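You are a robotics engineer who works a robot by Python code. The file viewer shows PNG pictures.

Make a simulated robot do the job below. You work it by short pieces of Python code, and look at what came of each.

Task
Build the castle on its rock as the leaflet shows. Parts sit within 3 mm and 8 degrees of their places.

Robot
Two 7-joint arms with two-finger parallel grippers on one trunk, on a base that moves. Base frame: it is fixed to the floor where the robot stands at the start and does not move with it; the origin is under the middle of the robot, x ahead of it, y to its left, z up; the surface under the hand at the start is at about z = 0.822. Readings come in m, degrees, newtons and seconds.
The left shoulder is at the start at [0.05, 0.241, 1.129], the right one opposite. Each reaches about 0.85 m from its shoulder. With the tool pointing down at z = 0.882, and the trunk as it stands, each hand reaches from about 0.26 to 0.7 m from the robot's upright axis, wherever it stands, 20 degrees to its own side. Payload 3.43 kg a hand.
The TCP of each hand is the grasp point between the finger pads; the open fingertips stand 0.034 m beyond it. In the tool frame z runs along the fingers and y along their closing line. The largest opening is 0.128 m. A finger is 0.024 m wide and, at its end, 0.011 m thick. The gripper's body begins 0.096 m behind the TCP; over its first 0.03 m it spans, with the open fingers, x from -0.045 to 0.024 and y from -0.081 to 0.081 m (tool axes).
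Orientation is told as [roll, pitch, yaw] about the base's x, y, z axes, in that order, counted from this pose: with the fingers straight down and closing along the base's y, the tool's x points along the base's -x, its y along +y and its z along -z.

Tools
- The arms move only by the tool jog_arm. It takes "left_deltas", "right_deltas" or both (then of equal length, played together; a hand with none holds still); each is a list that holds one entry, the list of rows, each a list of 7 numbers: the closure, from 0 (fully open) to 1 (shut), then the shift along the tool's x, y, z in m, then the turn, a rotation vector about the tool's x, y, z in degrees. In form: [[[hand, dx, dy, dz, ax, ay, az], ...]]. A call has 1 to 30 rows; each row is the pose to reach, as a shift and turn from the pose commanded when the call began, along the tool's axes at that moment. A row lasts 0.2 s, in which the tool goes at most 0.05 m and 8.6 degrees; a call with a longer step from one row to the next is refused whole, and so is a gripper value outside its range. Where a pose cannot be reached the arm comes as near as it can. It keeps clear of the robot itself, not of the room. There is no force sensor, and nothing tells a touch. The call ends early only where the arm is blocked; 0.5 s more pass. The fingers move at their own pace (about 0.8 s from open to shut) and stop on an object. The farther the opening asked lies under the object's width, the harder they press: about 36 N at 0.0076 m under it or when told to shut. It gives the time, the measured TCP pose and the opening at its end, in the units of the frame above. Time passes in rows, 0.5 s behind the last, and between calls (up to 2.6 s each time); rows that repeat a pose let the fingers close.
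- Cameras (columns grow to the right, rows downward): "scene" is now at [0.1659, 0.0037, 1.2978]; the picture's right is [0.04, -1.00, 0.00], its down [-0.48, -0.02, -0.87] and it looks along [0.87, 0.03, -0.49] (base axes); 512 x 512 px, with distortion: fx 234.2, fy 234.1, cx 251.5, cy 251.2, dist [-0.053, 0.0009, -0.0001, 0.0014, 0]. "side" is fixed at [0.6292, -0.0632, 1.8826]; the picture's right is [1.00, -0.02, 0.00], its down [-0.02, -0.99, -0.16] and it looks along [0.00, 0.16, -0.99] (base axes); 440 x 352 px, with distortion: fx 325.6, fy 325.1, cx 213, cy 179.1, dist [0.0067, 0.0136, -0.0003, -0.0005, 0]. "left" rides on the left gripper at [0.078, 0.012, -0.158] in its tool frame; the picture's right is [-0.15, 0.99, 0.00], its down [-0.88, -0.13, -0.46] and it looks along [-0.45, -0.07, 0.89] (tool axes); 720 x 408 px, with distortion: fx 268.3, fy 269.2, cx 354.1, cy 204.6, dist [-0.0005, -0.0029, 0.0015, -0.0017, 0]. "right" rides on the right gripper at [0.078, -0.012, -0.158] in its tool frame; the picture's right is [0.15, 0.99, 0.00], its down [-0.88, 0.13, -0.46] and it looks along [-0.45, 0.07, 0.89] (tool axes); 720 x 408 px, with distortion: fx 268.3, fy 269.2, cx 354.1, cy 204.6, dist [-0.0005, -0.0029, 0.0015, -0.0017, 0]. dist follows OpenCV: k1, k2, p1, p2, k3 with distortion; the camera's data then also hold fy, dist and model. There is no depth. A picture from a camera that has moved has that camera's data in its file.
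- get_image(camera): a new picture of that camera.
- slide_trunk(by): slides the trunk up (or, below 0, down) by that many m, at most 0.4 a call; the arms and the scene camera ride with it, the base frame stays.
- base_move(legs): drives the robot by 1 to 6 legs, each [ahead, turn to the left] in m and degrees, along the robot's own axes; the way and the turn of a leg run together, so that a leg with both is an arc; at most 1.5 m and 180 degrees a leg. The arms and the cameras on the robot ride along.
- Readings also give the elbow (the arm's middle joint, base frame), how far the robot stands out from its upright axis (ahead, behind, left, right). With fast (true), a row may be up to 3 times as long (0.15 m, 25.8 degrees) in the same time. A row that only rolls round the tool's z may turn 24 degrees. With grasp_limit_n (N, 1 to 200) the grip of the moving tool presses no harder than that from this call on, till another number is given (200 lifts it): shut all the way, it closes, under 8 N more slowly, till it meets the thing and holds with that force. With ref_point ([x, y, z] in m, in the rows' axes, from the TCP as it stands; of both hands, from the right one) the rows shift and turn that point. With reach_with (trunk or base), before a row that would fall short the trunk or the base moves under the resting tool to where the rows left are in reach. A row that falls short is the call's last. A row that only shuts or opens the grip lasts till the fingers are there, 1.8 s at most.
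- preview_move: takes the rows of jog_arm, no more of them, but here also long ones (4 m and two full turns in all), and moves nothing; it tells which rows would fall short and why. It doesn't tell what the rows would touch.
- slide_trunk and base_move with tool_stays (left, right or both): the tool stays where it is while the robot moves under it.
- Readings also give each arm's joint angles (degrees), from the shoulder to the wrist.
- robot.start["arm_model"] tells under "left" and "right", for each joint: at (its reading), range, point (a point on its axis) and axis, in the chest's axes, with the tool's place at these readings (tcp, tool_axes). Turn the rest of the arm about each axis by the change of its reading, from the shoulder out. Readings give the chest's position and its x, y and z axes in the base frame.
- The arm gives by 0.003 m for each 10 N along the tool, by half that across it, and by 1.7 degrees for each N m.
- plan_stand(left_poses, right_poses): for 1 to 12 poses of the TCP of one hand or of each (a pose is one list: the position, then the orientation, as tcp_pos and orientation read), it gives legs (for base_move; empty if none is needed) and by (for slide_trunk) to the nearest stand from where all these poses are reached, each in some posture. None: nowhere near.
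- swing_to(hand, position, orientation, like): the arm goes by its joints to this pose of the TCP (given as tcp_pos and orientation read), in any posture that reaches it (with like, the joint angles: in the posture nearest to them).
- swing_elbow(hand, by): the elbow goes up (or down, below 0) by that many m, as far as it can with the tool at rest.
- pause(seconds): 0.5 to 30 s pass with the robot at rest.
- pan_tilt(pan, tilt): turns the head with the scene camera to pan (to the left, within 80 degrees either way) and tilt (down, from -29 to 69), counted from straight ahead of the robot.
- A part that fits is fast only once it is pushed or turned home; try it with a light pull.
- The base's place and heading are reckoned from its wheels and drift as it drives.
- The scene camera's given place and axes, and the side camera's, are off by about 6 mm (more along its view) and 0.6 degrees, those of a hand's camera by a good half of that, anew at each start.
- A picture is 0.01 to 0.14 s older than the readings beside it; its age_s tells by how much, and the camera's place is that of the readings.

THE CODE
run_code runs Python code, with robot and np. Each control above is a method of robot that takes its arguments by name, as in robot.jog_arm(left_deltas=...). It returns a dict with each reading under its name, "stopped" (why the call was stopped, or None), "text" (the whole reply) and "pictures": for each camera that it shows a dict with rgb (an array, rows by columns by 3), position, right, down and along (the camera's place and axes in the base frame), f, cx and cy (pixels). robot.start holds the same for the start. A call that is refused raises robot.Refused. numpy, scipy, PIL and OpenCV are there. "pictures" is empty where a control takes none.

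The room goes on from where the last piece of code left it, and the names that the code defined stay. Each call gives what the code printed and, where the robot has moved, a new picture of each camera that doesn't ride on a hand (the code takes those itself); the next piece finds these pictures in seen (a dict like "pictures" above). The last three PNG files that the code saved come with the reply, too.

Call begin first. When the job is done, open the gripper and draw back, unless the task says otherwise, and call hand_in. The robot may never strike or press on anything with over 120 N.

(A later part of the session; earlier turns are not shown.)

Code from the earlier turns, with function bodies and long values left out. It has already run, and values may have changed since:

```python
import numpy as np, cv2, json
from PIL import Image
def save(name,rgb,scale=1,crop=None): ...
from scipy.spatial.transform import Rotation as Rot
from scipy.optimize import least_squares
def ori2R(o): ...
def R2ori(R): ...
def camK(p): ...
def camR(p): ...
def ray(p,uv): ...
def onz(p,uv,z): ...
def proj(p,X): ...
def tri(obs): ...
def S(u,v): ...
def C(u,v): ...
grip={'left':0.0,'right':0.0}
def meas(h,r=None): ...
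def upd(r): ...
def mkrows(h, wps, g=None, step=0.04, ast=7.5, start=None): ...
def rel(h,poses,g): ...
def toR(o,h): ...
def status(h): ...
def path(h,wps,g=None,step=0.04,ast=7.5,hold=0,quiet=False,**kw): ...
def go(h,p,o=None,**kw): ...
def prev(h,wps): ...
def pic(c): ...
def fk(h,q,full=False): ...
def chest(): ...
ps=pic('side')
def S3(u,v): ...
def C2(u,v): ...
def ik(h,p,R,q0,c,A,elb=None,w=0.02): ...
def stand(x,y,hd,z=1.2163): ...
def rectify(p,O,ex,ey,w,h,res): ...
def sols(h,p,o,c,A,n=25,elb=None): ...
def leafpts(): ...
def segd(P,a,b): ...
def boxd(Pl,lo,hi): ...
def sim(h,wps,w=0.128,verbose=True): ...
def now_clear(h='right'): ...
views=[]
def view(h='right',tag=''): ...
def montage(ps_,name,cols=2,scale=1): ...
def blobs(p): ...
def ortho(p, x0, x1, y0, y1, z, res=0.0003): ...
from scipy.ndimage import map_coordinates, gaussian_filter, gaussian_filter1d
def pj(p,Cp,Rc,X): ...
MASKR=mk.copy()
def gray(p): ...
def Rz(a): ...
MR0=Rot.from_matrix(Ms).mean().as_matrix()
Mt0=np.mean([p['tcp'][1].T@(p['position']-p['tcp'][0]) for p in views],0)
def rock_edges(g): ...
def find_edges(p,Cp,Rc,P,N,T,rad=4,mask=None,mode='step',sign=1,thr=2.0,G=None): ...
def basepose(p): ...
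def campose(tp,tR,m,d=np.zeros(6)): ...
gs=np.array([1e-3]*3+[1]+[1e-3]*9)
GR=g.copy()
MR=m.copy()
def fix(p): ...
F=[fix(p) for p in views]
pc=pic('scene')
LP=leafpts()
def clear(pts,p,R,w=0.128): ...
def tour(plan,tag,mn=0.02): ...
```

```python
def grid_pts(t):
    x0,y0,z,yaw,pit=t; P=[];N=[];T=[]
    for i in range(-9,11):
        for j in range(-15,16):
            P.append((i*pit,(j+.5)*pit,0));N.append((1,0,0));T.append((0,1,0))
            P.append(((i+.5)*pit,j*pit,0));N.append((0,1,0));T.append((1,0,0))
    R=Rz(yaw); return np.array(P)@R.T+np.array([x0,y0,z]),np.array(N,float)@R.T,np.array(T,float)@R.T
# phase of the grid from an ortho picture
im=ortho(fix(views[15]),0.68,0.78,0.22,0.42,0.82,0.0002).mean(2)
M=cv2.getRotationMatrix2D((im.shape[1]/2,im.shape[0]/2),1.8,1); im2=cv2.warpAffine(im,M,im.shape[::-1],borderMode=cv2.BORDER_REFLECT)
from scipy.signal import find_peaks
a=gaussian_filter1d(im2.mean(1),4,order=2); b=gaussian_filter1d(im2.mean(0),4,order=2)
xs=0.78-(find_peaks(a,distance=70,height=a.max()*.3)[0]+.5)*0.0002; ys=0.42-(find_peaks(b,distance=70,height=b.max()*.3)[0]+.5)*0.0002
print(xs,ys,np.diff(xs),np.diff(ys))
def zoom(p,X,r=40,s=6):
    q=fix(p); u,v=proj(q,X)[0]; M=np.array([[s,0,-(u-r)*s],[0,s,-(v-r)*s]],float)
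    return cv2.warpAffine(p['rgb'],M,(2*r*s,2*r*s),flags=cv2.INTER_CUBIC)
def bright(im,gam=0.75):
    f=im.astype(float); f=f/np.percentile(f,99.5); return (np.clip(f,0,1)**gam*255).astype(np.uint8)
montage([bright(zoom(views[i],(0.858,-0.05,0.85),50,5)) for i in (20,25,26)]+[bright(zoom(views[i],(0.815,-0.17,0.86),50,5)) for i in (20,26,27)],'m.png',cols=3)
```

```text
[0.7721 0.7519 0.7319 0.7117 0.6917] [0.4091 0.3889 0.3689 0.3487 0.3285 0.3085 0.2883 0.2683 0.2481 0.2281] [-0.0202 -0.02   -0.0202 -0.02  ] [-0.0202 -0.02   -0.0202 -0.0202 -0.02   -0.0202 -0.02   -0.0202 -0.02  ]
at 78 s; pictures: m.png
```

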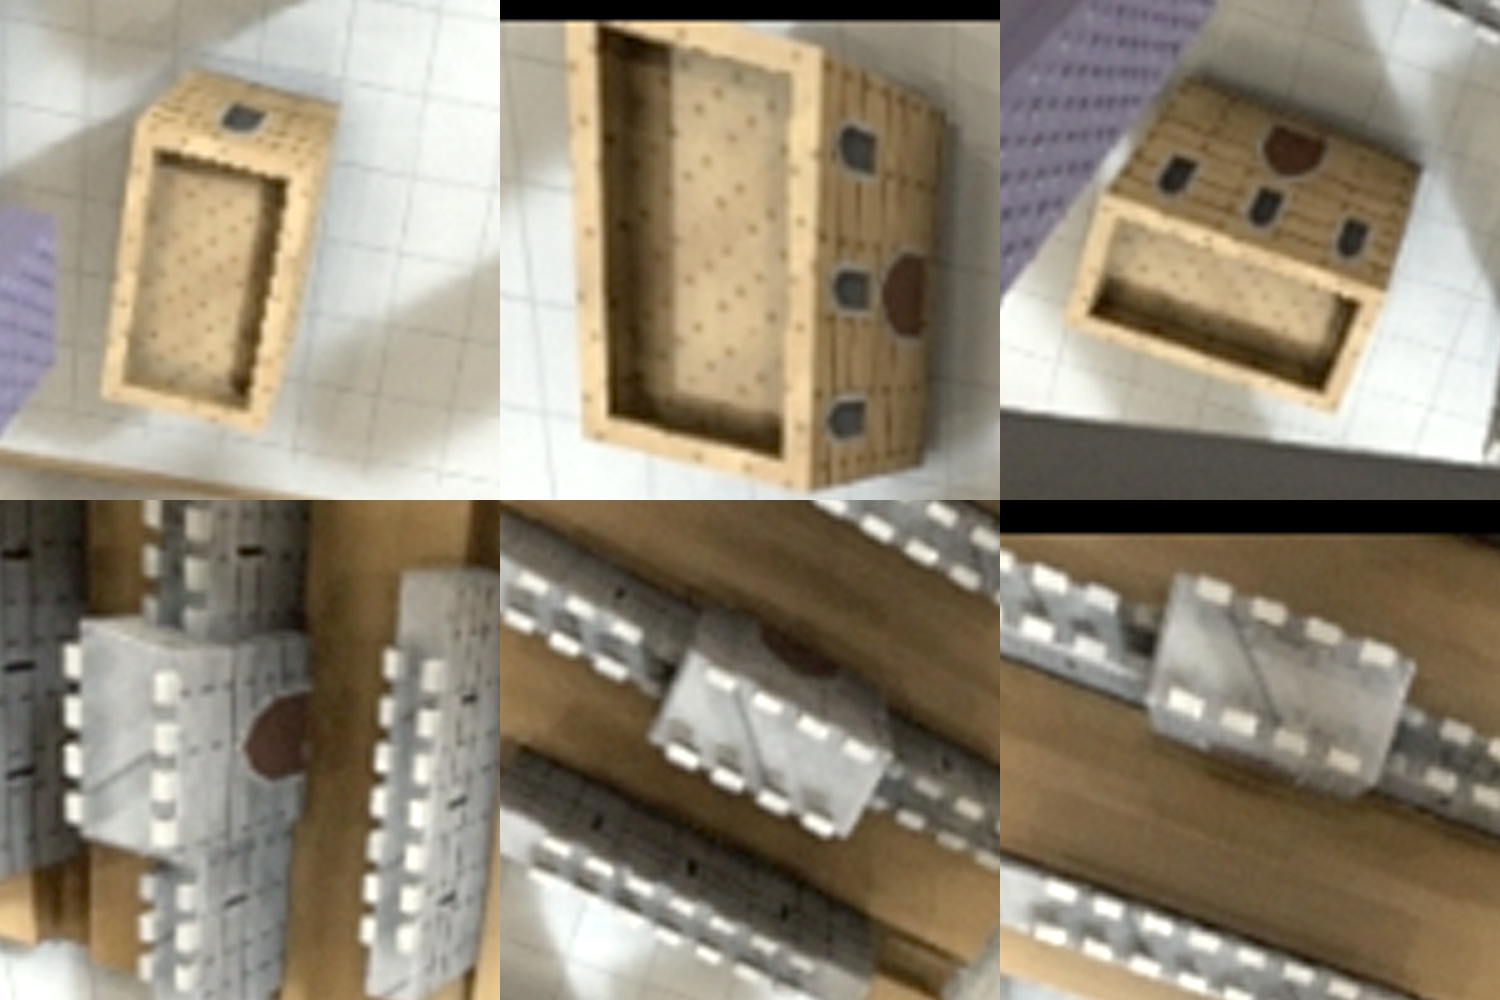

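```python
o_=np.array([0.7315,0.3085,0.8213])+Rz(-1.8)@np.array([-2*0.02,-12*0.02,0]); TG=np.array([o_[0],o_[1],0.8213,-1.8,0.02])
def tablemask(p):
    if 'tm' not in p:
        im=cv2.medianBlur(p['rgb'],5).astype(np.float32); g_=im.mean(2)
        sat=(im.max(2)-im.min(2))/(g_+1); gs_=cv2.GaussianBlur(g_,(0,0),1.5)
        gr=np.hypot(cv2.Sobel(gs_,cv2.CV_32F,1,0),cv2.Sobel(gs_,cv2.CV_32F,0,1))/8/(g_+1)
        bad=(sat>0.17)|(gr>0.02)|(g_<60)
        p['tm']=cv2.dilate(bad.astype(np.uint8),np.ones((7,7),np.uint8))|(MASKR if p['hand']=='right' else 0)
    return p['tm']
def vis_grid(P):
    q=(P-np.array([0.5666,0.2632,0]))@Rz(-1.8)
    return ~((np.abs(q[:,0])<0.125)&(np.abs(q[:,1])<0.145))&~((P[:,0]<0.71)&(P[:,0]>0.49)&(P[:,1]<0.13))&(P[:,0]>0.46)&(P[:,0]<0.92)&(P[:,1]<0.42)&(P[:,1]>-0.3)
def grid_base(t):
    ii,jj=np.meshgrid(np.arange(-12,13),np.arange(-20,20));ii=ii.ravel();jj=jj.ravel();z=0*ii
    P=np.r_[np.c_[ii,jj+.5,z],np.c_[ii+.5,jj,z]]; N=np.r_[np.tile([1.,0,0],(len(ii),1)),np.tile([0,1.,0],(len(ii),1))]
    return P,N,N[:,[1,0,2]]
GP,GN,GT=grid_base(TG); k=vis_grid(GP*0.02@Rz(-1.8).T+TG[:3]); GP,GN,GT=GP[k],GN[k],GT[k]
def grid_pts(t): R=Rz(t[3]); return GP*t[4]@R.T+t[:3],GN@R.T,GT@R.T
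def basepose(p):
    Rc=camR(p); R1=Rc.T@MR0; p1=p['position']-R1@Mt0
    return (p['tcp'][0]+2*p['cmd'][0]+p1)/4,Rot.from_matrix([p['tcp'][1],p['cmd'][1],R1]).mean().as_matrix()
V=views[:]; BP=[basepose(p) for p in V]; D=np.zeros((len(V),6)); g=GR.copy(); m=MR.copy(); t=TG.copy(); ts=np.array([1e-3,1e-3,1e-3,1,1e-4])
import time; t0=time.time()
from scipy.sparse import lil_matrix
for it,rad in enumerate((3,2,2)):
    PR=rock_edges(g); PG=grid_pts(t)
    ob1=[find_edges(p,*campose(*BP[i],m,D[i]),*PR,rad=2,mask=MASKR) if i<14 else np.zeros((0,5)) for i,p in enumerate(V)]
    ob2=[find_edges(p,*campose(*BP[i],m,D[i]),*PG,rad=rad,mask=tablemask(p),mode='line',thr=1.2) for i,p in enumerate(V)]
    def f(x):
        g_=x[:13]*gs;m_=x[13:19];t_=x[19:24]*ts;D_=x[24:].reshape(-1,6);P=rock_edges(g_)[0];Q=grid_pts(t_)[0];e=[]
        for i,p in enumerate(V):
            o=np.r_[ob1[i],ob2[i]];X=np.r_[P[ob1[i][:,0].astype(int)],Q[ob2[i][:,0].astype(int)]]
            uv=pj(p,*campose(*BP[i],m_,D_[i]),X); e.append(((uv-o[:,1:3])*o[:,3:5]).sum(1)/0.3)
        return np.concatenate(e+[(D_/np.array([.5,.5,.5,.08,.08,.08])).ravel(),m_/np.array([3,3,3,.4,.4,.4])])
    s=least_squares(f,np.r_[g/gs,m,t/ts,D.ravel()],loss='cauchy',max_nfev=8); x=s.x
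    g=x[:13]*gs;m=x[13:19];t=x[19:24]*ts;D=x[24:].reshape(-1,6); print(it,time.time()-t0,[len(o) for o in ob2],np.median(np.abs(s.fun))*0.3,'\n',g,m,t,t[4]*1000)
print(D)
```

```text
0 7.689062833786011 [148, 97, 151, 141, 155, 202, 148, 47, 195, 179, 141, 173, 55, 133, 221, 264, 225, 196, 137, 285, 276, 75, 46, 183, 17, 80, 26, 51, 224] 0.10104774684779848 
 [ 0.5666  0.2633  0.8612 -1.676   0.055   0.075   0.0055  0.0636  0.0436  0.0079  0.      0.0184  0.0315] [ 0.7075  0.5612  1.3352 -0.1779  0.0413  0.2499] [ 0.6845  0.0696  0.8214 -1.6649  0.02  ] 19.99269827565113
1 15.398046493530273 [148, 97, 153, 140, 153, 203, 150, 49, 197, 181, 140, 170, 54, 131, 218, 267, 225, 194, 137, 281, 275, 76, 53, 178, 15, 77, 28, 51, 231] 0.06565104710166922 
 [ 0.5667  0.2633  0.8615 -1.6181  0.0549  0.0749  0.0055  0.0635  0.0435  0.0079  0.      0.0184  0.0314] [ 0.7537  0.6284  1.5029 -0.1475  0.0403  0.2491] [ 0.6848  0.0696  0.8214 -1.6228  0.02  ] 19.995398791128245
2 24.786885261535645 [148, 96, 154, 140, 152, 200, 150, 49, 198, 178, 140, 170, 53, 131, 218, 266, 226, 194, 136, 278, 273, 77, 52, 177, 15, 76, 28, 51, 230] 0.06142477675886554 
 [ 0.5667  0.2634  0.8616 -1.6187  0.0549  0.0748  0.0055  0.0635  0.0435  0.0079  0.      0.0184  0.0314] [ 0.7171  0.6825  1.5197 -0.1507  0.0512  0.2575] [ 0.6848  0.0696  0.8213 -1.6276  0.02  ] 19.992820850167902
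[[-0.0319 -0.5017  0.7783  0.0022 -0.0377  0.1538]
 [-0.1403 -0.3895  0.0698 -0.0128 -0.0981  0.1274]
 [ 0.0277  0.3164  0.0032 -0.1238  0.0906  0.1039]
 [-0.1414  0.1024  0.1555  0.0157 -0.0041  0.0114]
 [ 0.213   0.1508 -0.0631  0.0088  0.0417 -0.0588]
 [-0.4647 -0.1444 -0.2573  0.0174  0.1303 -0.0597]
 [ 0.2537 -0.0966  0.0422  0.0462  0.0663 -0.0448]
 [-0.28    0.4655 -0.3729 -0.0073  0.0935 -0.0402]
 [ 0.0857  0.1346 -0.0591 -0.0282  0.017   0.151 ]
 [ 0.1309 -0.2608 -0.057  -0.1119  0.0042  0.0356]
 [-0.4032 -0.1074 -0.3143  0.0049 -0.03    0.1008]
 [-0.0709 -0.0879  0.0481  0.0557 -0.0099  0.0416]
 [ 0.46   -0.1345 -0.2914  0.02    0.145   0.0166]
 [ 0.2672 -0.0303  0.1942  0.0512  0.0078  0.0736]
 [-0.1921 -0.0875 -0.4708  0.0514  0.0068  0.0225]
 [-0.0091 -0.0272 -0.198  -0.051  -0.0084  0.0187]
 [ 0.202   0.2559 -0.4177 -0.1046  0.0078 -0.1126]
 [ 0.3472  0.5133  0.3658 -0.0087 -0.0358  0.0302]
 [ 0.1226  0.1616 -0.0519 -0.0112 -0.0211  0.0262]
 [-0.3679  0.2403 -0.1012 -0.0064  0.0125  0.0067]
 [-0.219   0.3431 -0.3387  0.0451  0.0293 -0.0642]
 [-0.1393  0.0657 -0.0487 -0.015   0.0631 -0.1369]
 [-0.008  -0.0163  0.2757 -0.0179 -0.0173  0.0259]
 [-0.1528 -0.2847 -0.0941 -0.0367 -0.0303  0.0221]
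 [-0.0019 -0.0159  0.2122  0.0199 -0.0129 -0.0509]
 [-0.1444 -0.3028  0.2994  0.0382 -0.0226 -0.109 ]
 [-0.125  -0.0206  0.1578  0.0232  0.0234 -0.0051]
 [ 0.0118 -0.1339  0.2625 -0.0411 -0.0035 -0.1021]
 [ 0.0782 -0.0253 -0.0054 -0.0811 -0.0093 -0.0755]]
at 78 s; pictures: none, as the robot has not moved
```

```python
GR=g.copy();MR=m.copy();TG=t.copy()
for i,p in enumerate(V): p['C'],p['R']=campose(*BP[i],m,D[i]); p['tool']=(BP[i][0]+D[i,:3]*1e-3,Rot.from_rotvec(D[i,3:],degrees=True).as_matrix()@BP[i][1])
def refine(p,rock=False,verbose=True,mask=None):
    bp=basepose(p); d=np.zeros(6); PG=grid_pts(TG); PR=rock_edges(GR)
    for rad in (3,2):
        cp=campose(*bp,MR,d)
        tm=tablemask(p) if mask is None else tablemask(p)|mask
        o2=find_edges(p,*cp,*PG,rad=rad,mask=tm,mode='line',thr=1.2)
        o1=find_edges(p,*cp,*PR,rad=2,mask=MASKR if mask is None else MASKR|mask) if rock else np.zeros((0,5))
        o=np.r_[o1,o2];X=np.r_[PR[0][o1[:,0].astype(int)],PG[0][o2[:,0].astype(int)]]
        f=lambda d:np.r_[((pj(p,*campose(*bp,MR,d),X)-o[:,1:3])*o[:,3:5]).sum(1)/0.3,d/np.array([.5,.5,.5,.1,.1,.1])]
        s=least_squares(f,d,loss='cauchy'); d=s.x
    p['C'],p['R']=campose(*bp,MR,d); p['tool']=(bp[0]+d[:3]*1e-3,Rot.from_rotvec(d[3:],degrees=True).as_matrix()@bp[1])
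    if verbose: print('view',p['id'],'n',len(o1),len(o2),'med',round(float(np.median(np.abs(s.fun)))*.3,3),'tool-cmd mm',np.round((p['tool'][0]-p['cmd'][0])*1e3,2),np.round(Rot.from_matrix(p['tool'][1]@p['cmd'][1].T).as_rotvec(degrees=True),2))
    return p
def Z(i,X,uv,r=50,s=5):
    u,v=proj(fix(views[i]),X)[0]; return (fix(views[i]),(u-r+uv[0]/s,v-r+uv[1]/s))
X=(0.858,-0.05,0.85)
for a,b,c_ in [((135,123),(807-500,490),(1383-1000,290)),((318,167),(583-500,437),(1337-1000,411)),((103,396),(822-500,48),(1110-1000,196)),((264,430),None,(1066-1000,323))]:
    print(tri([Z(i,X,uv) for i,uv in zip((20,25,26),(a,b,c_)) if uv]))
def rect_edges(cx,cy,z,yaw,a,b,na=6,nb=3,mg=0.003):
    P=[];N=[];T=[]
    for s in(-1,1):
        for t_ in np.linspace(-1,1,nb)*(b-mg): P.append((s*a,t_,0));N.append((s,0,0));T.append((0,1,0))
        for t_ in np.linspace(-1,1,na)*(a-mg): P.append((t_,s*b,0));N.append((0,s,0));T.append((1,0,0))
    R=Rz(yaw); return np.array(P)@R.T+np.array([cx,cy,z]),np.array(N,float)@R.T,np.array(T,float)@R.T
def fit_edges(model,x0,sc,vs,rads=(3,2,1.5),sign=0,thr=2,chan=None,mask=MASKR,prior=None,sel=None):
    x=np.array(x0,float); sc=np.array(sc,float); x00=x.copy()
    for rad in rads:
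        E=model(x); obs=[]
        for p in vs:
            fix(p); o=find_edges(p,p['C'],p['R'],*E[:3],rad=rad,mask=mask,sign=sign,thr=thr,G=None if chan is None else chan(p))
            if sel is not None: o=o[sel(p,E)[o[:,0].astype(int)]]
            obs.append(o)
        def f(y):
            P=model(y*sc)[0]
            e=[((pj(p,p['C'],p['R'],P[o[:,0].astype(int)])-o[:,1:3])*o[:,3:5]).sum(1)/0.3 for p,o in zip(vs,obs)]
            return np.concatenate(e+[(y*sc-x00)/(np.array(prior) if prior is not None else sc*10)])
        s=least_squares(f,x/sc,loss='cauchy'); x=s.x*sc
    print('fit',x,'n',[len(o) for o in obs],'med',round(float(np.median(np.abs(s.fun)))*.3,3)); return x
def overlay(p,X,polys,r=50,s=5,gam=0.75):
    q=fix(p); u,v=proj(q,X)[0]; im=bright(zoom(p,X,r,s),gam).copy()
    for P in polys:
        uv=(proj(q,P)-[u-r,v-r])*s
        cv2.polylines(im,[np.round(uv*16).astype(np.int32)],False,(0,255,0),1,cv2.LINE_AA,4)
    return im
def rect(cx,cy,z,yaw,a,b): return np.array([(a,b,0),(a,-b,0),(-a,-b,0),(-a,b,0),(a,b,0)])@Rz(yaw).T+np.array([cx,cy,z])
```

```text
(array([ 0.8248, -0.0704,  0.8798]), array([0.0003, 0.0006, 0.0007]))
(array([ 0.8276, -0.0339,  0.8785]), array([0.0006, 0.0004, 0.0005]))
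(array([ 0.8851, -0.0755,  0.8798]), array([0.0005, 0.0005, 0.0009]))
(array([ 0.8886, -0.04  ,  0.8794]), array([0.0001, 0.0001]))
at 78 s; pictures: none, as the robot has not moved
```

```python
def keepm(x):
    a=rect_edges(x[0],x[1],x[2],x[3],x[4],x[5]); b=rect_edges(x[0],x[1],x[2],x[3],x[6],x[7])
    return [np.r_[a[i],b[i]] for i in range(3)]
KV=[views[i] for i in (20,21,22,23,25,26,27,28)]
KP=fit_edges(keepm,[0.8565,-0.055,0.8795,-5.3,0.0303,0.0175,0.0265,0.0135],[1e-3]*3+[1]+[1e-3]*4,KV,rads=(2,1.5,1.5))
X=(0.858,-0.055,0.865)
montage([overlay(p,X,[rect(*KP[:6]),rect(*KP[:4],*KP[6:]),rect(KP[0],KP[1],0.8214,*KP[3:6])],50,4) for p in KV],'m.png',cols=4)
```

```text
fit [ 0.8562 -0.0548  0.8791 -5.2374  0.031   0.0181  0.0268  0.0139] n [32, 33, 33, 33, 30, 27, 33, 36] med 0.098
at 78 s; pictures: m.png
```

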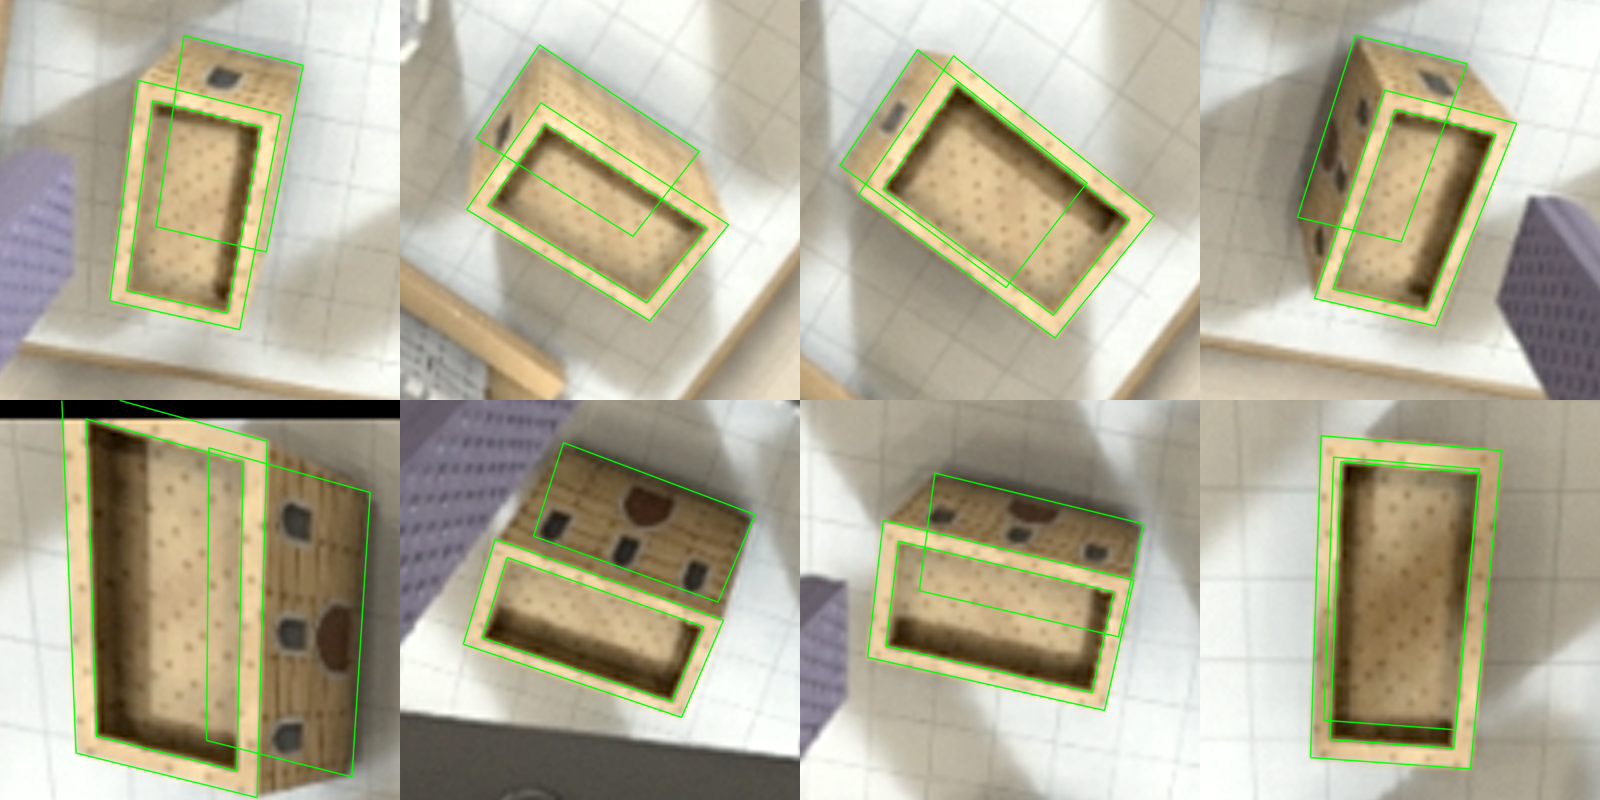

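```python
def G(w): return float(np.clip(1-w/0.128,0,1))
wps=[((0.80,-0.05,0.98),(0,0,-100)),((0.83,-0.05,0.98),(0,0,-5.24)),((KP[0],KP[1],0.94),(0,0,-5.24))]
sim('right',wps+[((KP[0],KP[1],0.88),(0,0,-5.24))])
path('right',wps,g=G(0.056),hold=3); now_clear()
def maskw(w):
    # picture mask of the right gripper for opening w
    p=views[0]; Cp,Rc=campose(np.zeros(3),np.eye(3),MR); mk=np.zeros((408,720),np.uint8)
    for s in(-1,1):
        P=np.array([(x,s*(w/2+y),z) for x in(-0.013,0.013) for y,z in((-0.001,0.035),(0.012,0.035),(0.022,0.0),(0.024,-0.1),(-0.001,-0.1))])
        cv2.fillConvexPoly(mk,cv2.convexHull(pj(p,Cp,Rc,P).astype(np.int32)),1)
    cv2.fillPoly(mk,[np.array([(0,408),(0,380),(55,295),(85,268),(125,243),(570,298),(600,325),(620,365),(660,408)])],1)
    return cv2.dilate(mk,np.ones((7,7),np.uint8))
def look(tag='',rock=False,extra=None):
    global MASKR
    p=view(tag=tag); MASKR=maskw(p['w']); p['mask']=MASKR; refine(p,rock,mask=extra); return p
def fingers(p,w=None):
    w=p['w'] if w is None else w; tp,tR=p['tool']
    return [np.array([(0.012,s*w/2,-0.05),(0.012,s*w/2,0.034),(-0.012,s*w/2,0.034),(-0.012,s*w/2,-0.05)])@tR.T+tp for s in(-1,1)]
p=look('overkeep')
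save('r.png',overlay(p,(KP[0],KP[1],0.885),[rect(*KP[:6]),rect(KP[0],KP[1],0.8214,*KP[3:6])]+fingers(p),110,5))
```

```text
sim q [  79.   73.  -94.   74.  -89.   76. -145.] err 0.0 elb [ 0.5949 -0.1836  1.1906] {'upper': 0.054, 'fore': 0.027, 'body': 0.051, 'wrist': 0.092, 'cam': 0.059, 'fing': 0.065, 'wall': 0.081, 'back': 0.039}
right t=84.2 pos [ 0.8564 -0.0551  0.9406] ori [-0.1  0.1 -5.4] w 0.0567 err mm [ 0.2 -0.3  0.6] deg [-0.1  0.1 -0.2] q [86.6, 74.5, -93.1, 76.0, -89.4, 83.8, -143.7] elb [0.5911, -0.1908, 1.2077]
{'upper': 0.072, 'fore': 0.056, 'body': 0.17, 'wrist': 0.158, 'cam': 0.088, 'fing': 0.197, 'wall': 0.121, 'back': 0.039}
view 29 n 0 163 med 0.053 tool-cmd mm [-0.35 -0.23  0.3 ] [-0.08  0.14 -0.23]
at 84 s; pictures: scene, side, r.png
```

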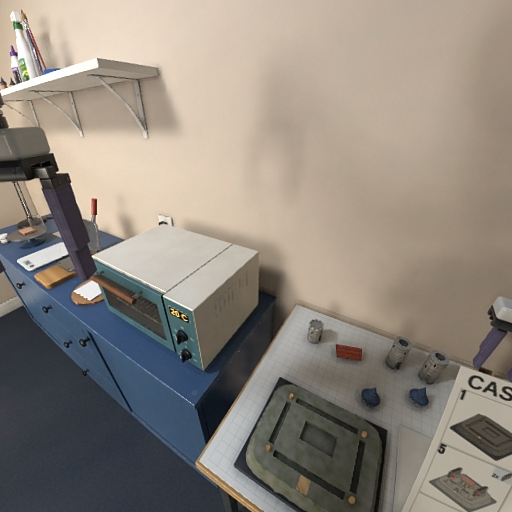

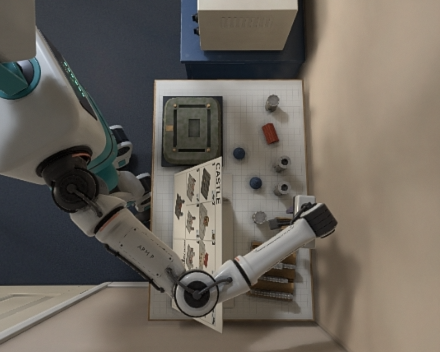

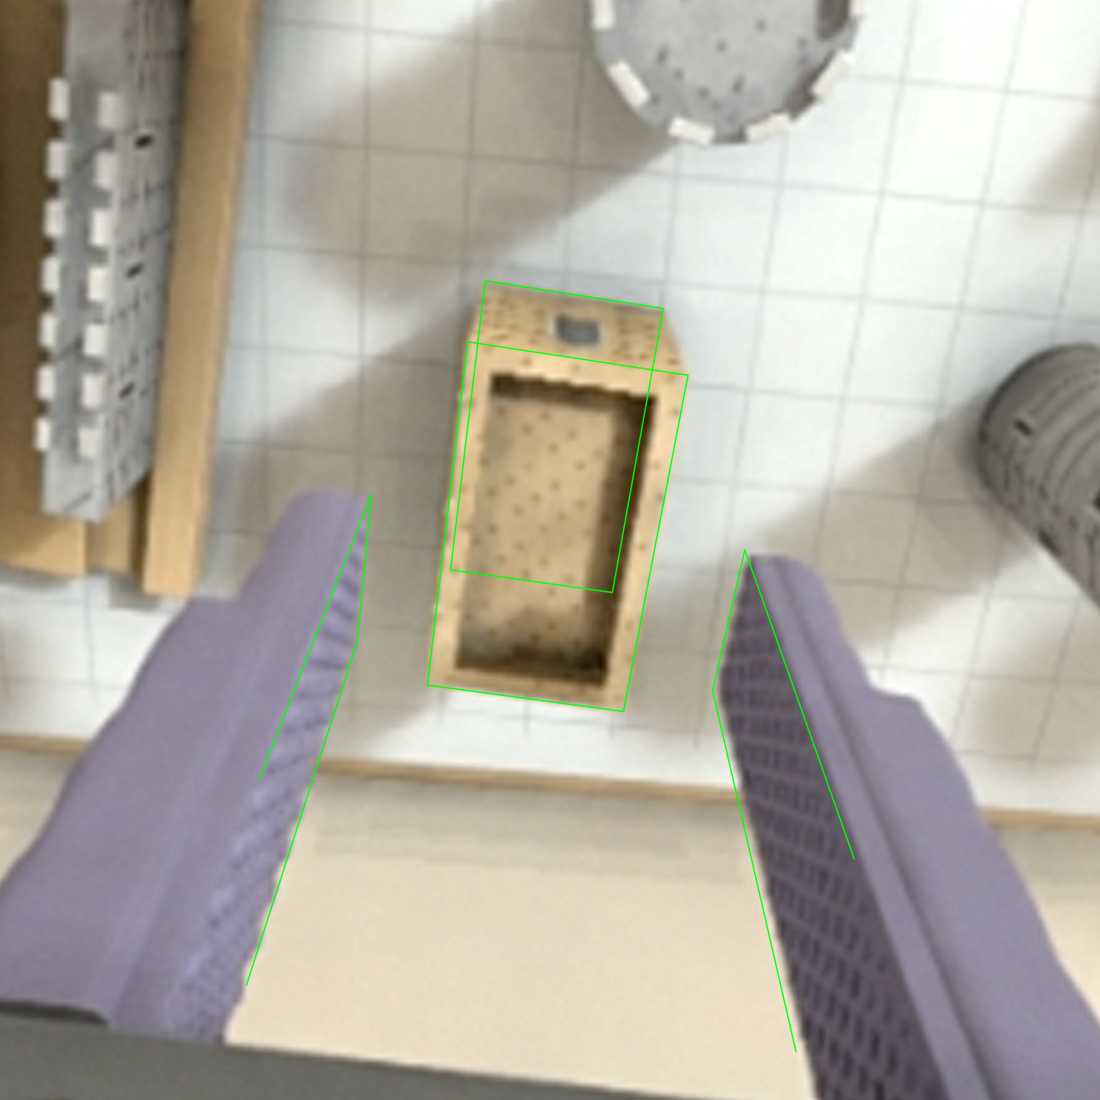

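```python
def elbow_up(by=0.1):
    r=robot.swing_elbow(hand='right',by=by); upd(r); status('right'); now_clear()
elbow_up(0.06)
sim('right',[((KP[0],KP[1],0.88),(0,0,-5.24))],w=0.056)
go('right',(KP[0],KP[1],0.88),(0,0,-5.24),step=0.015,hold=2); now_clear()
p=look('keep pre')
def setgrip(g,lim=None,h='right',n=1):
    grip[h]=g; kw={} if lim is None else dict(grasp_limit_n=lim)
    r=robot.jog_arm(**{h+'_deltas':[[[g,0,0,0,0,0,0]]*n]},**kw); upd(r)
    if r['stopped']: print(r['text'])
    status(h)
setgrip(1,20,n=3)
p2=look('keep gripped')
montage([overlay(q,(KP[0],KP[1],0.87),[rect(*KP[:6]),rect(KP[0],KP[1],0.8214,*KP[3:6])]+fingers(q),90,4) for q in(p,p2)],'m.png')
```

```text
right t=86.0 pos [ 0.8564 -0.0552  0.9409] ori [-0.1  0.  -5. ] w 0.0567 err mm [ 0.2 -0.4  0.9] deg [-0.1  0.   0.2] q [120.5, 69.2, -140.3, 76.1, -74.1, 72.3, -145.9] elb [0.5962, -0.1759, 1.2631]
{'upper': 0.122, 'fore': 0.094, 'body': 0.17, 'wrist': 0.158, 'cam': 0.088, 'fing': 0.197, 'wall': 0.133, 'back': 0.039}
sim q [ 110.   67. -141.   73.  -71.   63. -147.] err 0.0 elb [ 0.6088 -0.1631  1.2482] {'upper': 0.103, 'fore': 0.065, 'body': 0.171, 'wrist': 0.157, 'cam': 0.088, 'fing': 0.207, 'wall': 0.139, 'back': 0.039}
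right t=87.2 pos [ 0.856  -0.0544  0.8807] ori [-0.2  0.  -5.1] w 0.0567 err mm [-0.2  0.4  0.7] deg [-0.2  0.   0.1] q [103.0, 69.7, -127.4, 73.6, -77.9, 67.6, -145.7] elb [0.6026, -0.1747, 1.2272]
{'upper': 0.085, 'fore': 0.054, 'body': 0.177, 'wrist': 0.157, 'cam': 0.088, 'fing': 0.22, 'wall': 0.137, 'back': 0.038}
view 30 n 0 111 med 0.044 tool-cmd mm [-0.45  0.44  0.54] [-0.12  0.14  0.24]
right t=89.0 pos [ 0.8559 -0.0544  0.8807] ori [-0.1  0.  -5.1] w 0.0357 err mm [-0.3  0.4  0.7] deg [-0.1  0.   0.1] q [103.1, 69.8, -127.4, 73.6, -77.9, 67.5, -145.7] elb [0.6026, -0.1747, 1.2272]
view 31 n 0 121 med 0.04 tool-cmd mm [-0.49  0.41  0.57] [-0.06  0.1   0.24]
at 89 s; pictures: scene, side, m.png
```

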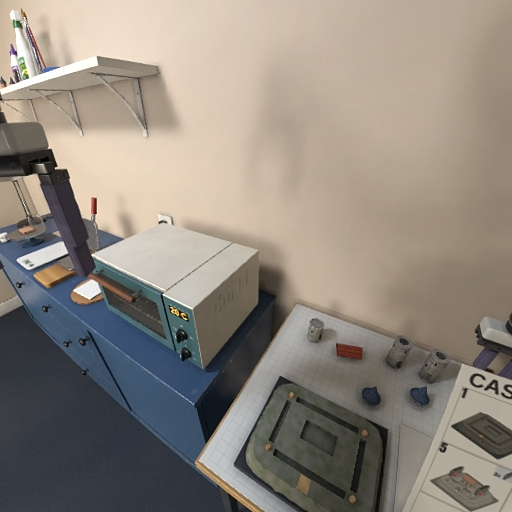

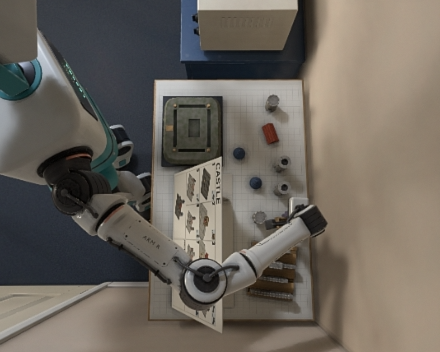

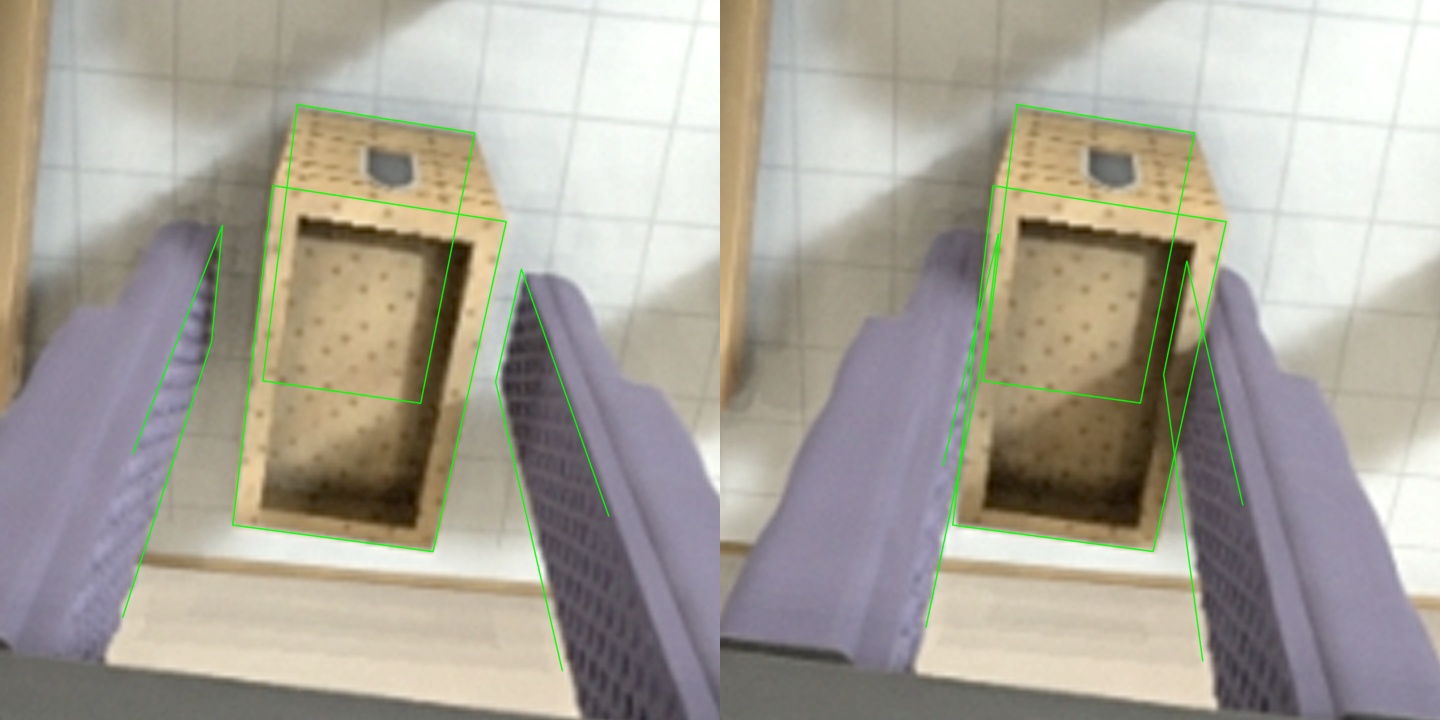

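```python
def inhand_keep(p,x0):
    # keep pose in tool-upright frame
    return fit_edges(lambda x:keepm([*x,*KP[4:]]),x0,[1e-3]*3+[1],[p],rads=(2,1.5),mask=None,prior=[2e-3,2e-3,3e-4,1])
kx=inhand_keep(p2,KP[:4]); tp,tR=p2['tool']; KT=(tR.T@(np.array(kx[:3])-tp),tR.T@Rz(kx[3])); print('keep top in tool',KT[0]*1000, R2ori(tR)[2]-kx[3])
def rockpt(u,v,z=0): return np.array([GR[0],GR[1],GR[2]+z])+Rz(GR[3])@np.array([u,v,0])
RY=GR[3]; PK=rockpt(0.008,0); print(PK)
go('right',(KP[0],KP[1],0.92),step=0.015,quiet=True)
wps=[((0.845,-0.055,1.03),(0,0,-5.24)),((0.82,0.24,1.03),(0,0,-30)),((0.70,0.27,1.02),(0,0,RY-90)),((PK[0],PK[1],0.97),(0,0,RY-90))]
m_,e=sim('right',wps,w=0.036)
if m_>0.025 and e<1e-3:
    path('right',wps,step=0.03,hold=2); now_clear()
    p=look('keep over pocket'); save('r.png',p['rgb'],2)
```

```text
fit [ 0.8561 -0.0544  0.8793 -5.043 ] n [33] med 0.118
keep top in tool [-0.4293  0.0736  1.3042] 0.039432224224054124
[0.5747 0.2631 0.8616]
sim q [ 118.   34. -122.  123.  -77.   66.   21.] err 0.0 elb [ 0.6466 -0.0028  1.3264] {'upper': 0.097, 'fore': 0.077, 'body': 0.083, 'wrist': 0.116, 'cam': 0.085, 'fing': 0.132, 'wall': 0.112, 'back': 0.042}
right t=96.3 pos [0.5753 0.2631 0.9706] ori [  0.2  -0.3 -91.4] w 0.0 err mm [ 0.6 -0.   0.6] deg [-0.3 -0.2  0.2] q [117.2, 33.7, -120.9, 122.4, -77.9, 66.3, 20.8] elb [0.6476, -0.0034, 1.3252]
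{'upper': 0.16, 'fore': 0.122, 'body': 0.101, 'wrist': 0.118, 'cam': 0.185, 'fing': 0.134, 'wall': 0.308, 'back': 0.296}
view 32 n 0 231 med 0.045 tool-cmd mm [ 0.44 -0.14 -0.  ] [-0.22 -0.16  0.2 ]
at 96 s; pictures: scene, side, r.png
```

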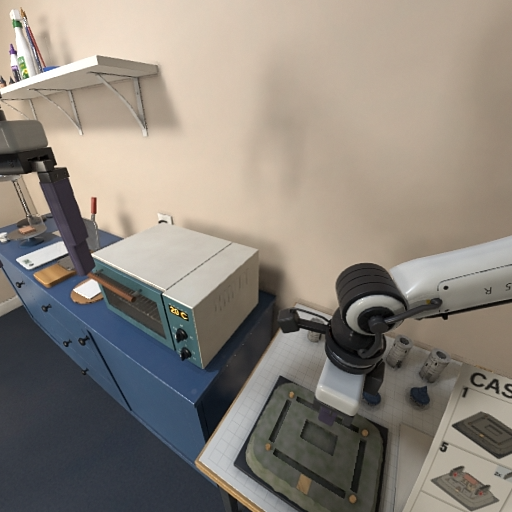

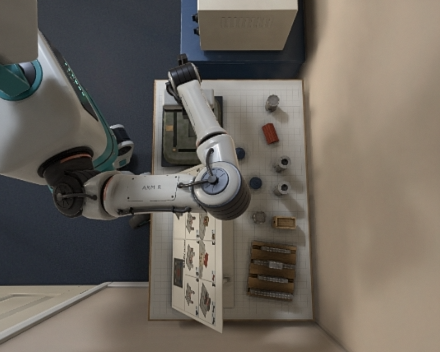

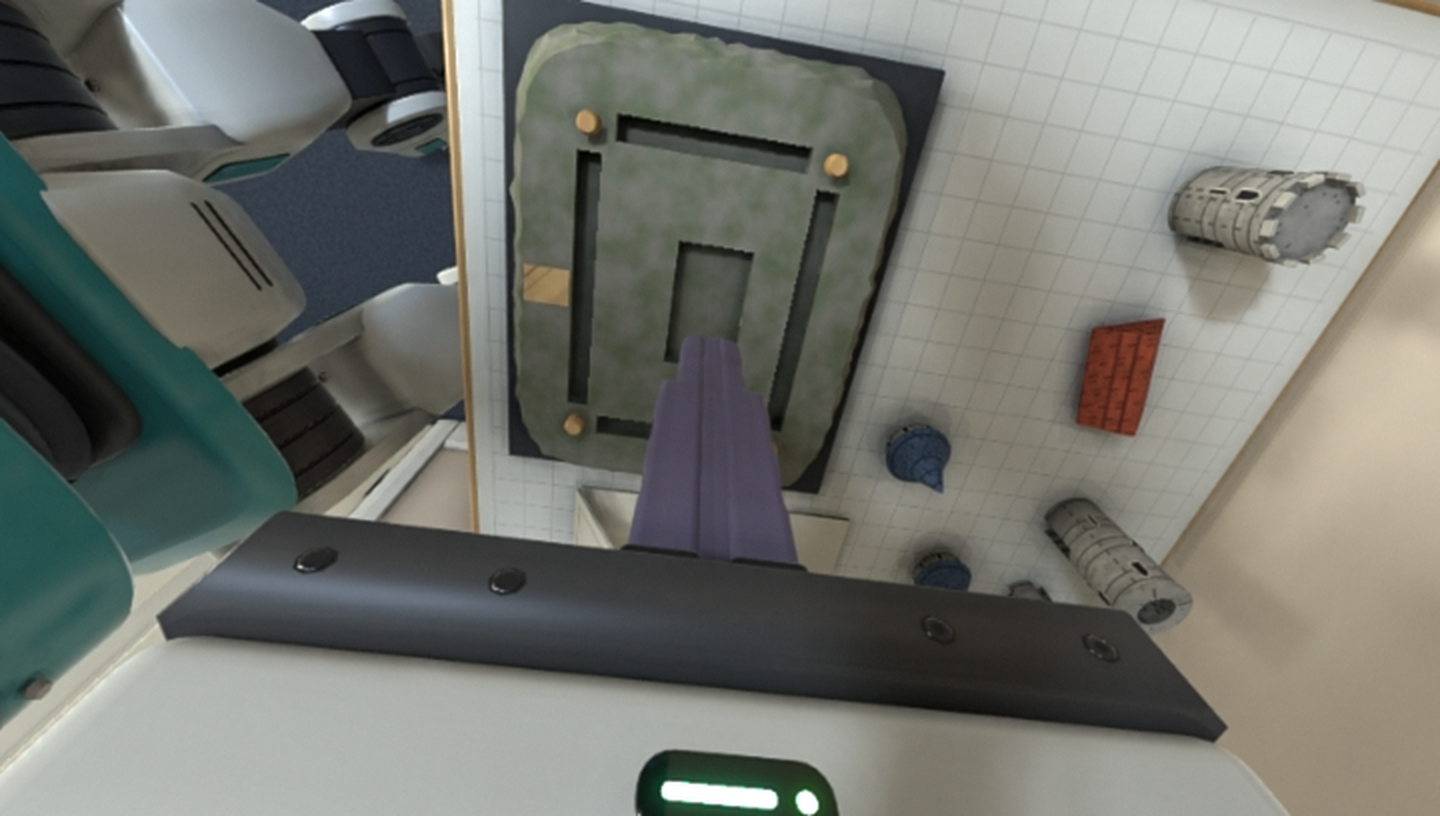

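```python
ps2=pic('side')
a=np.array(Image.fromarray(robot.start['pictures']['side']['rgb']).crop((235,190,320,305)).resize((680,920),Image.LANCZOS)); b=np.array(Image.fromarray(ps2['rgb']).crop((235,190,320,305)).resize((680,920),Image.LANCZOS))
montage([a,b],'s.png')
wps=[((0.70,0.27,1.02),(0,0,RY-90)),((0.82,0.24,1.02),(0,0,-30)),((0.84,-0.055,0.99),(0,0,-5.24))]
m_,e=sim('right',wps)
path('right',wps,g=G(0.09),hold=2); now_clear()
p=look('keep again'); save('r.png',overlay(p,(KP[0],KP[1],0.87),[rect(*KP[:6])],110,5))
```

```text
sim q [ 115.   77. -118.   82.  -84.   87. -142.] err 0.0 elb [ 0.5781 -0.202   1.2398] {'upper': 0.105, 'fore': 0.091, 'body': 0.082, 'wrist': 0.116, 'cam': 0.076, 'fing': 0.096, 'wall': 0.108, 'back': 0.053}
right t=101.1 pos [ 0.8411 -0.0554  0.9911] ori [ 0.   0.3 -5.2] w 0.0908 err mm [ 1.1 -0.4  1.1] deg [0.  0.3 0. ] q [114.0, 76.2, -117.3, 81.0, -83.7, 87.3, -142.2] elb [0.5794, -0.2018, 1.24]
{'upper': 0.104, 'fore': 0.092, 'body': 0.155, 'wrist': 0.156, 'cam': 0.084, 'fing': 0.173, 'wall': 0.111, 'back': 0.052}
view 33 n 0 227 med 0.071 tool-cmd mm [ 0.94 -0.03  0.39] [0.1  0.31 0.03]
at 101 s; pictures: scene, side, s.png, r.png
```

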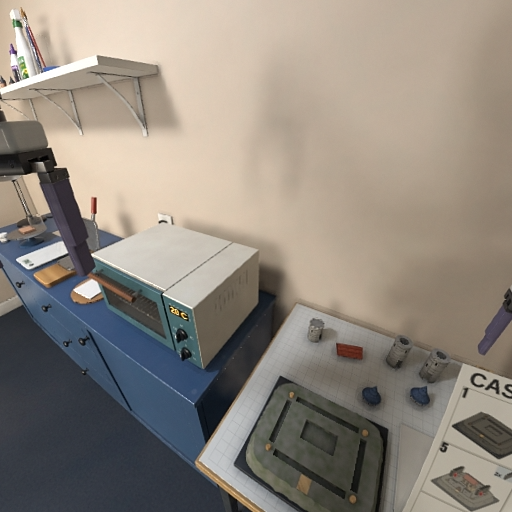

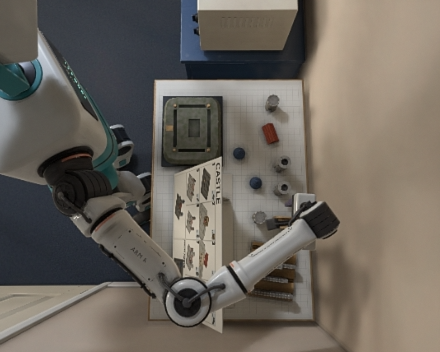

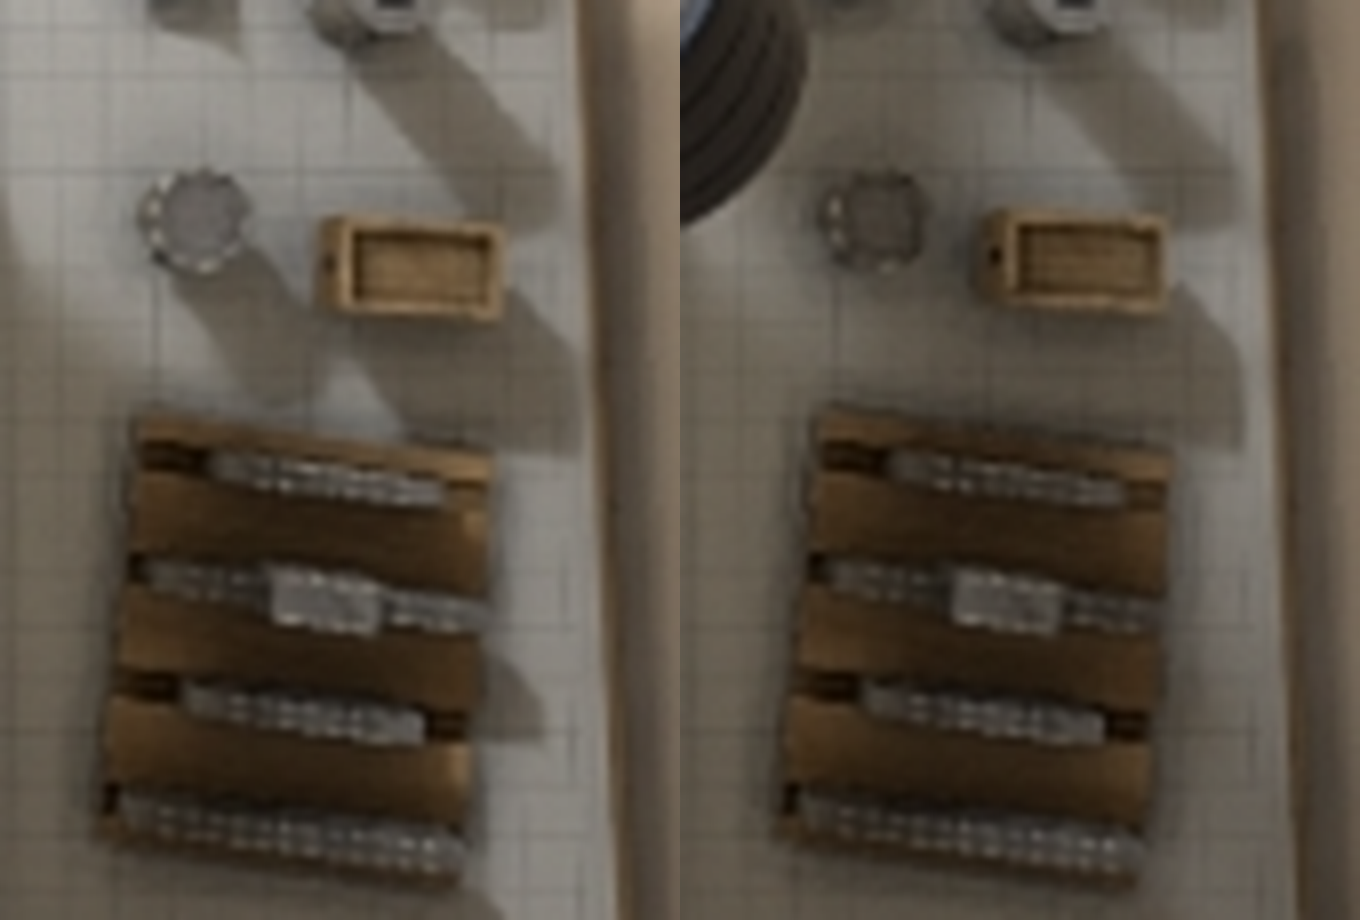

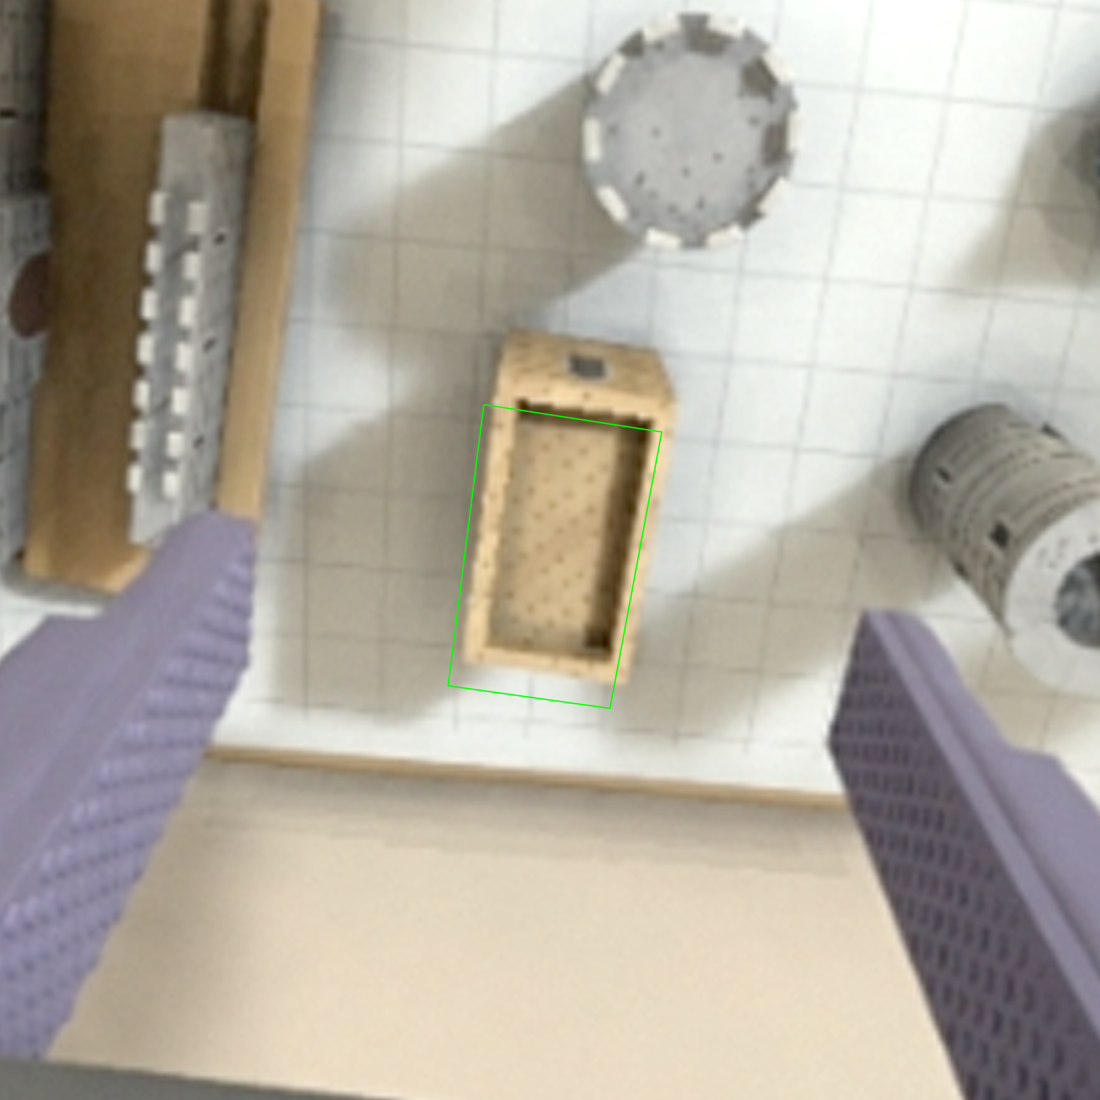

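```python
KP[:4]=fit_edges(lambda x:keepm([*x,*KP[4:]]),[KP[0]-0.0062,KP[1]+0.0028,KP[2],-5],[1e-3]*3+[1],[p],rads=(3,2,1.5),mask=None,prior=[5e-3,5e-3,1e-4,3])
elbow_up(0.06)
go('right',(KP[0],KP[1],0.94),(0,0,KP[3]),g=G(0.056),hold=3)
p=look('keep'); KP[:4]=fit_edges(lambda x:keepm([*x,*KP[4:]]),KP[:4],[1e-3]*3+[1],[p],rads=(2,1.5),mask=None,prior=[5e-3,5e-3,1e-4,3])
go('right',(KP[0],KP[1],0.874),(0,0,KP[3]),step=0.015,hold=1); now_clear()
grip['right']=1
r=robot.jog_arm(right_deltas=[[[1,0,0,0,0,0,0]]*5],grasp_limit_n=30); upd(r); print(r['text'])
ims=[]
for dz in (0.002,0.004,0.005):
    go('right',(KP[0],KP[1],0.874+dz),hold=4); q=look('test'); ims.append(overlay(q,(KP[0],KP[1],0.87),[rect(KP[0],KP[1],KP[2]+dz,*KP[3:6])],70,4))
montage(ims,'m.png',cols=3)
```

```text
fit [ 0.8502 -0.0519  0.8791 -5.064 ] n [32] med 0.052
right t=102.3 pos [ 0.8407 -0.0554  0.9911] ori [-0.1  0.2 -5.3] w 0.0908 err mm [ 0.7 -0.4  1.1] deg [-0.1  0.2 -0.1] q [133.6, 71.4, -145.2, 81.2, -75.1, 79.5, -143.3] elb [0.5769, -0.1916, 1.278]
{'upper': 0.14, 'fore': 0.116, 'body': 0.155, 'wrist': 0.155, 'cam': 0.084, 'fing': 0.173, 'wall': 0.119, 'back': 0.054}
right t=103.8 pos [ 0.8514 -0.0526  0.9409] ori [-0.1  0.3 -5.2] w 0.0616 err mm [ 1.2 -0.7  0.9] deg [-0.1  0.3 -0.1] q [120.2, 70.4, -138.1, 77.6, -75.7, 73.9, -144.5] elb [0.5914, -0.1847, 1.2573]
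view 34 n 0 175 med 0.042 tool-cmd mm [ 0.89 -0.76  0.1 ] [-0.02  0.24 -0.13]
fit [ 0.8501 -0.0519  0.8792 -4.9553] n [33] med 0.072
right t=105.2 pos [ 0.8507 -0.0515  0.8747] ori [-0.1  0.2 -5.1] w 0.0557 err mm [0.6 0.4 0.7] deg [-0.1  0.2 -0.1] q [100.7, 70.6, -124.5, 75.0, -79.5, 67.8, -144.4] elb [0.6024, -0.1763, 1.2211]
{'upper': 0.08, 'fore': 0.046, 'body': 0.174, 'wrist': 0.152, 'cam': 0.083, 'fing': 0.219, 'wall': 0.135, 'back': 0.044}
clock: 107.2
left_tcp_pos: [0.4219, 0.6505, 1.237]
left_orientation: [0.0, 0.0, 29.3]
left_width: 0.1279
left_joint angles: [-24.0, 138.9, 44.7, 92.1, 134.2, -96.2, 33.9]
left_elbow: [0.1219, 0.6603, 1.4265]
right_tcp_pos: [0.8505, -0.0516, 0.8749]
right_orientation: [-0.2, 0.3, -4.6]
right_width: 0.0357
right_joint angles: [100.7, 70.7, -124.5, 75.1, -79.6, 67.8, -144.7]
right_elbow: [0.6024, -0.1763, 1.2211]
right joints allow a turn about the tool's z of: [320.0, -20.0]
trunk travel left (down, up): [-0.384, 0.017]
robot x, y, heading: [0.1946, 0.204, 29.6]
stands out: [0.503, 0.28, 0.509, 0.609]
chest position: [0.1952, 0.2026, 1.2113]
chest axes: [[0.8715, 0.4903, 0.0], [-0.4903, 0.8715, 0.0], [0.0, 0.0, 1.0]]
head pan, tilt: [0.0, 30.1]
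right t=108.3 pos [ 0.8505 -0.0517  0.8765] ori [-0.2  0.3 -4.6] w 0.0357 err mm [0.4 0.2 0.5] deg [-0.2  0.3  0.4] q [101.0, 70.8, -124.3, 75.2, -79.7, 68.2, -144.7] elb [0.6006, -0.1791, 1.2222]
view 35 n 0 124 med 0.037 tool-cmd mm [-0.05 -0.14  0.22] [-0.02  0.29  0.21]
right t=109.4 pos [ 0.8498 -0.0512  0.8779] ori [-0.2  0.3 -4.6] w 0.0357 err mm [-0.3  0.7 -0.1] deg [-0.2  0.3  0.4] q [101.2, 70.9, -124.2, 75.3, -79.8, 68.5, -144.7] elb [0.5986, -0.1777, 1.2227]
view 36 n 0 125 med 0.037 tool-cmd mm [ 0.05 -0.24  0.16] [-0.02  0.3   0.21]
right t=110.5 pos [ 0.8509 -0.0517  0.8811] ori [-0.2  0.3 -4.6] w 0.0357 err mm [0.8 0.2 2.1] deg [-0.2  0.3  0.4] q [101.4, 71.0, -124.2, 75.3, -79.8, 68.7, -144.7] elb [0.6027, -0.1779, 1.2212]
view 37 n 0 128 med 0.036 tool-cmd mm [ 0.12 -0.41  0.38] [-0.03  0.3   0.21]
at 111 s; pictures: scene, side, m.png
```

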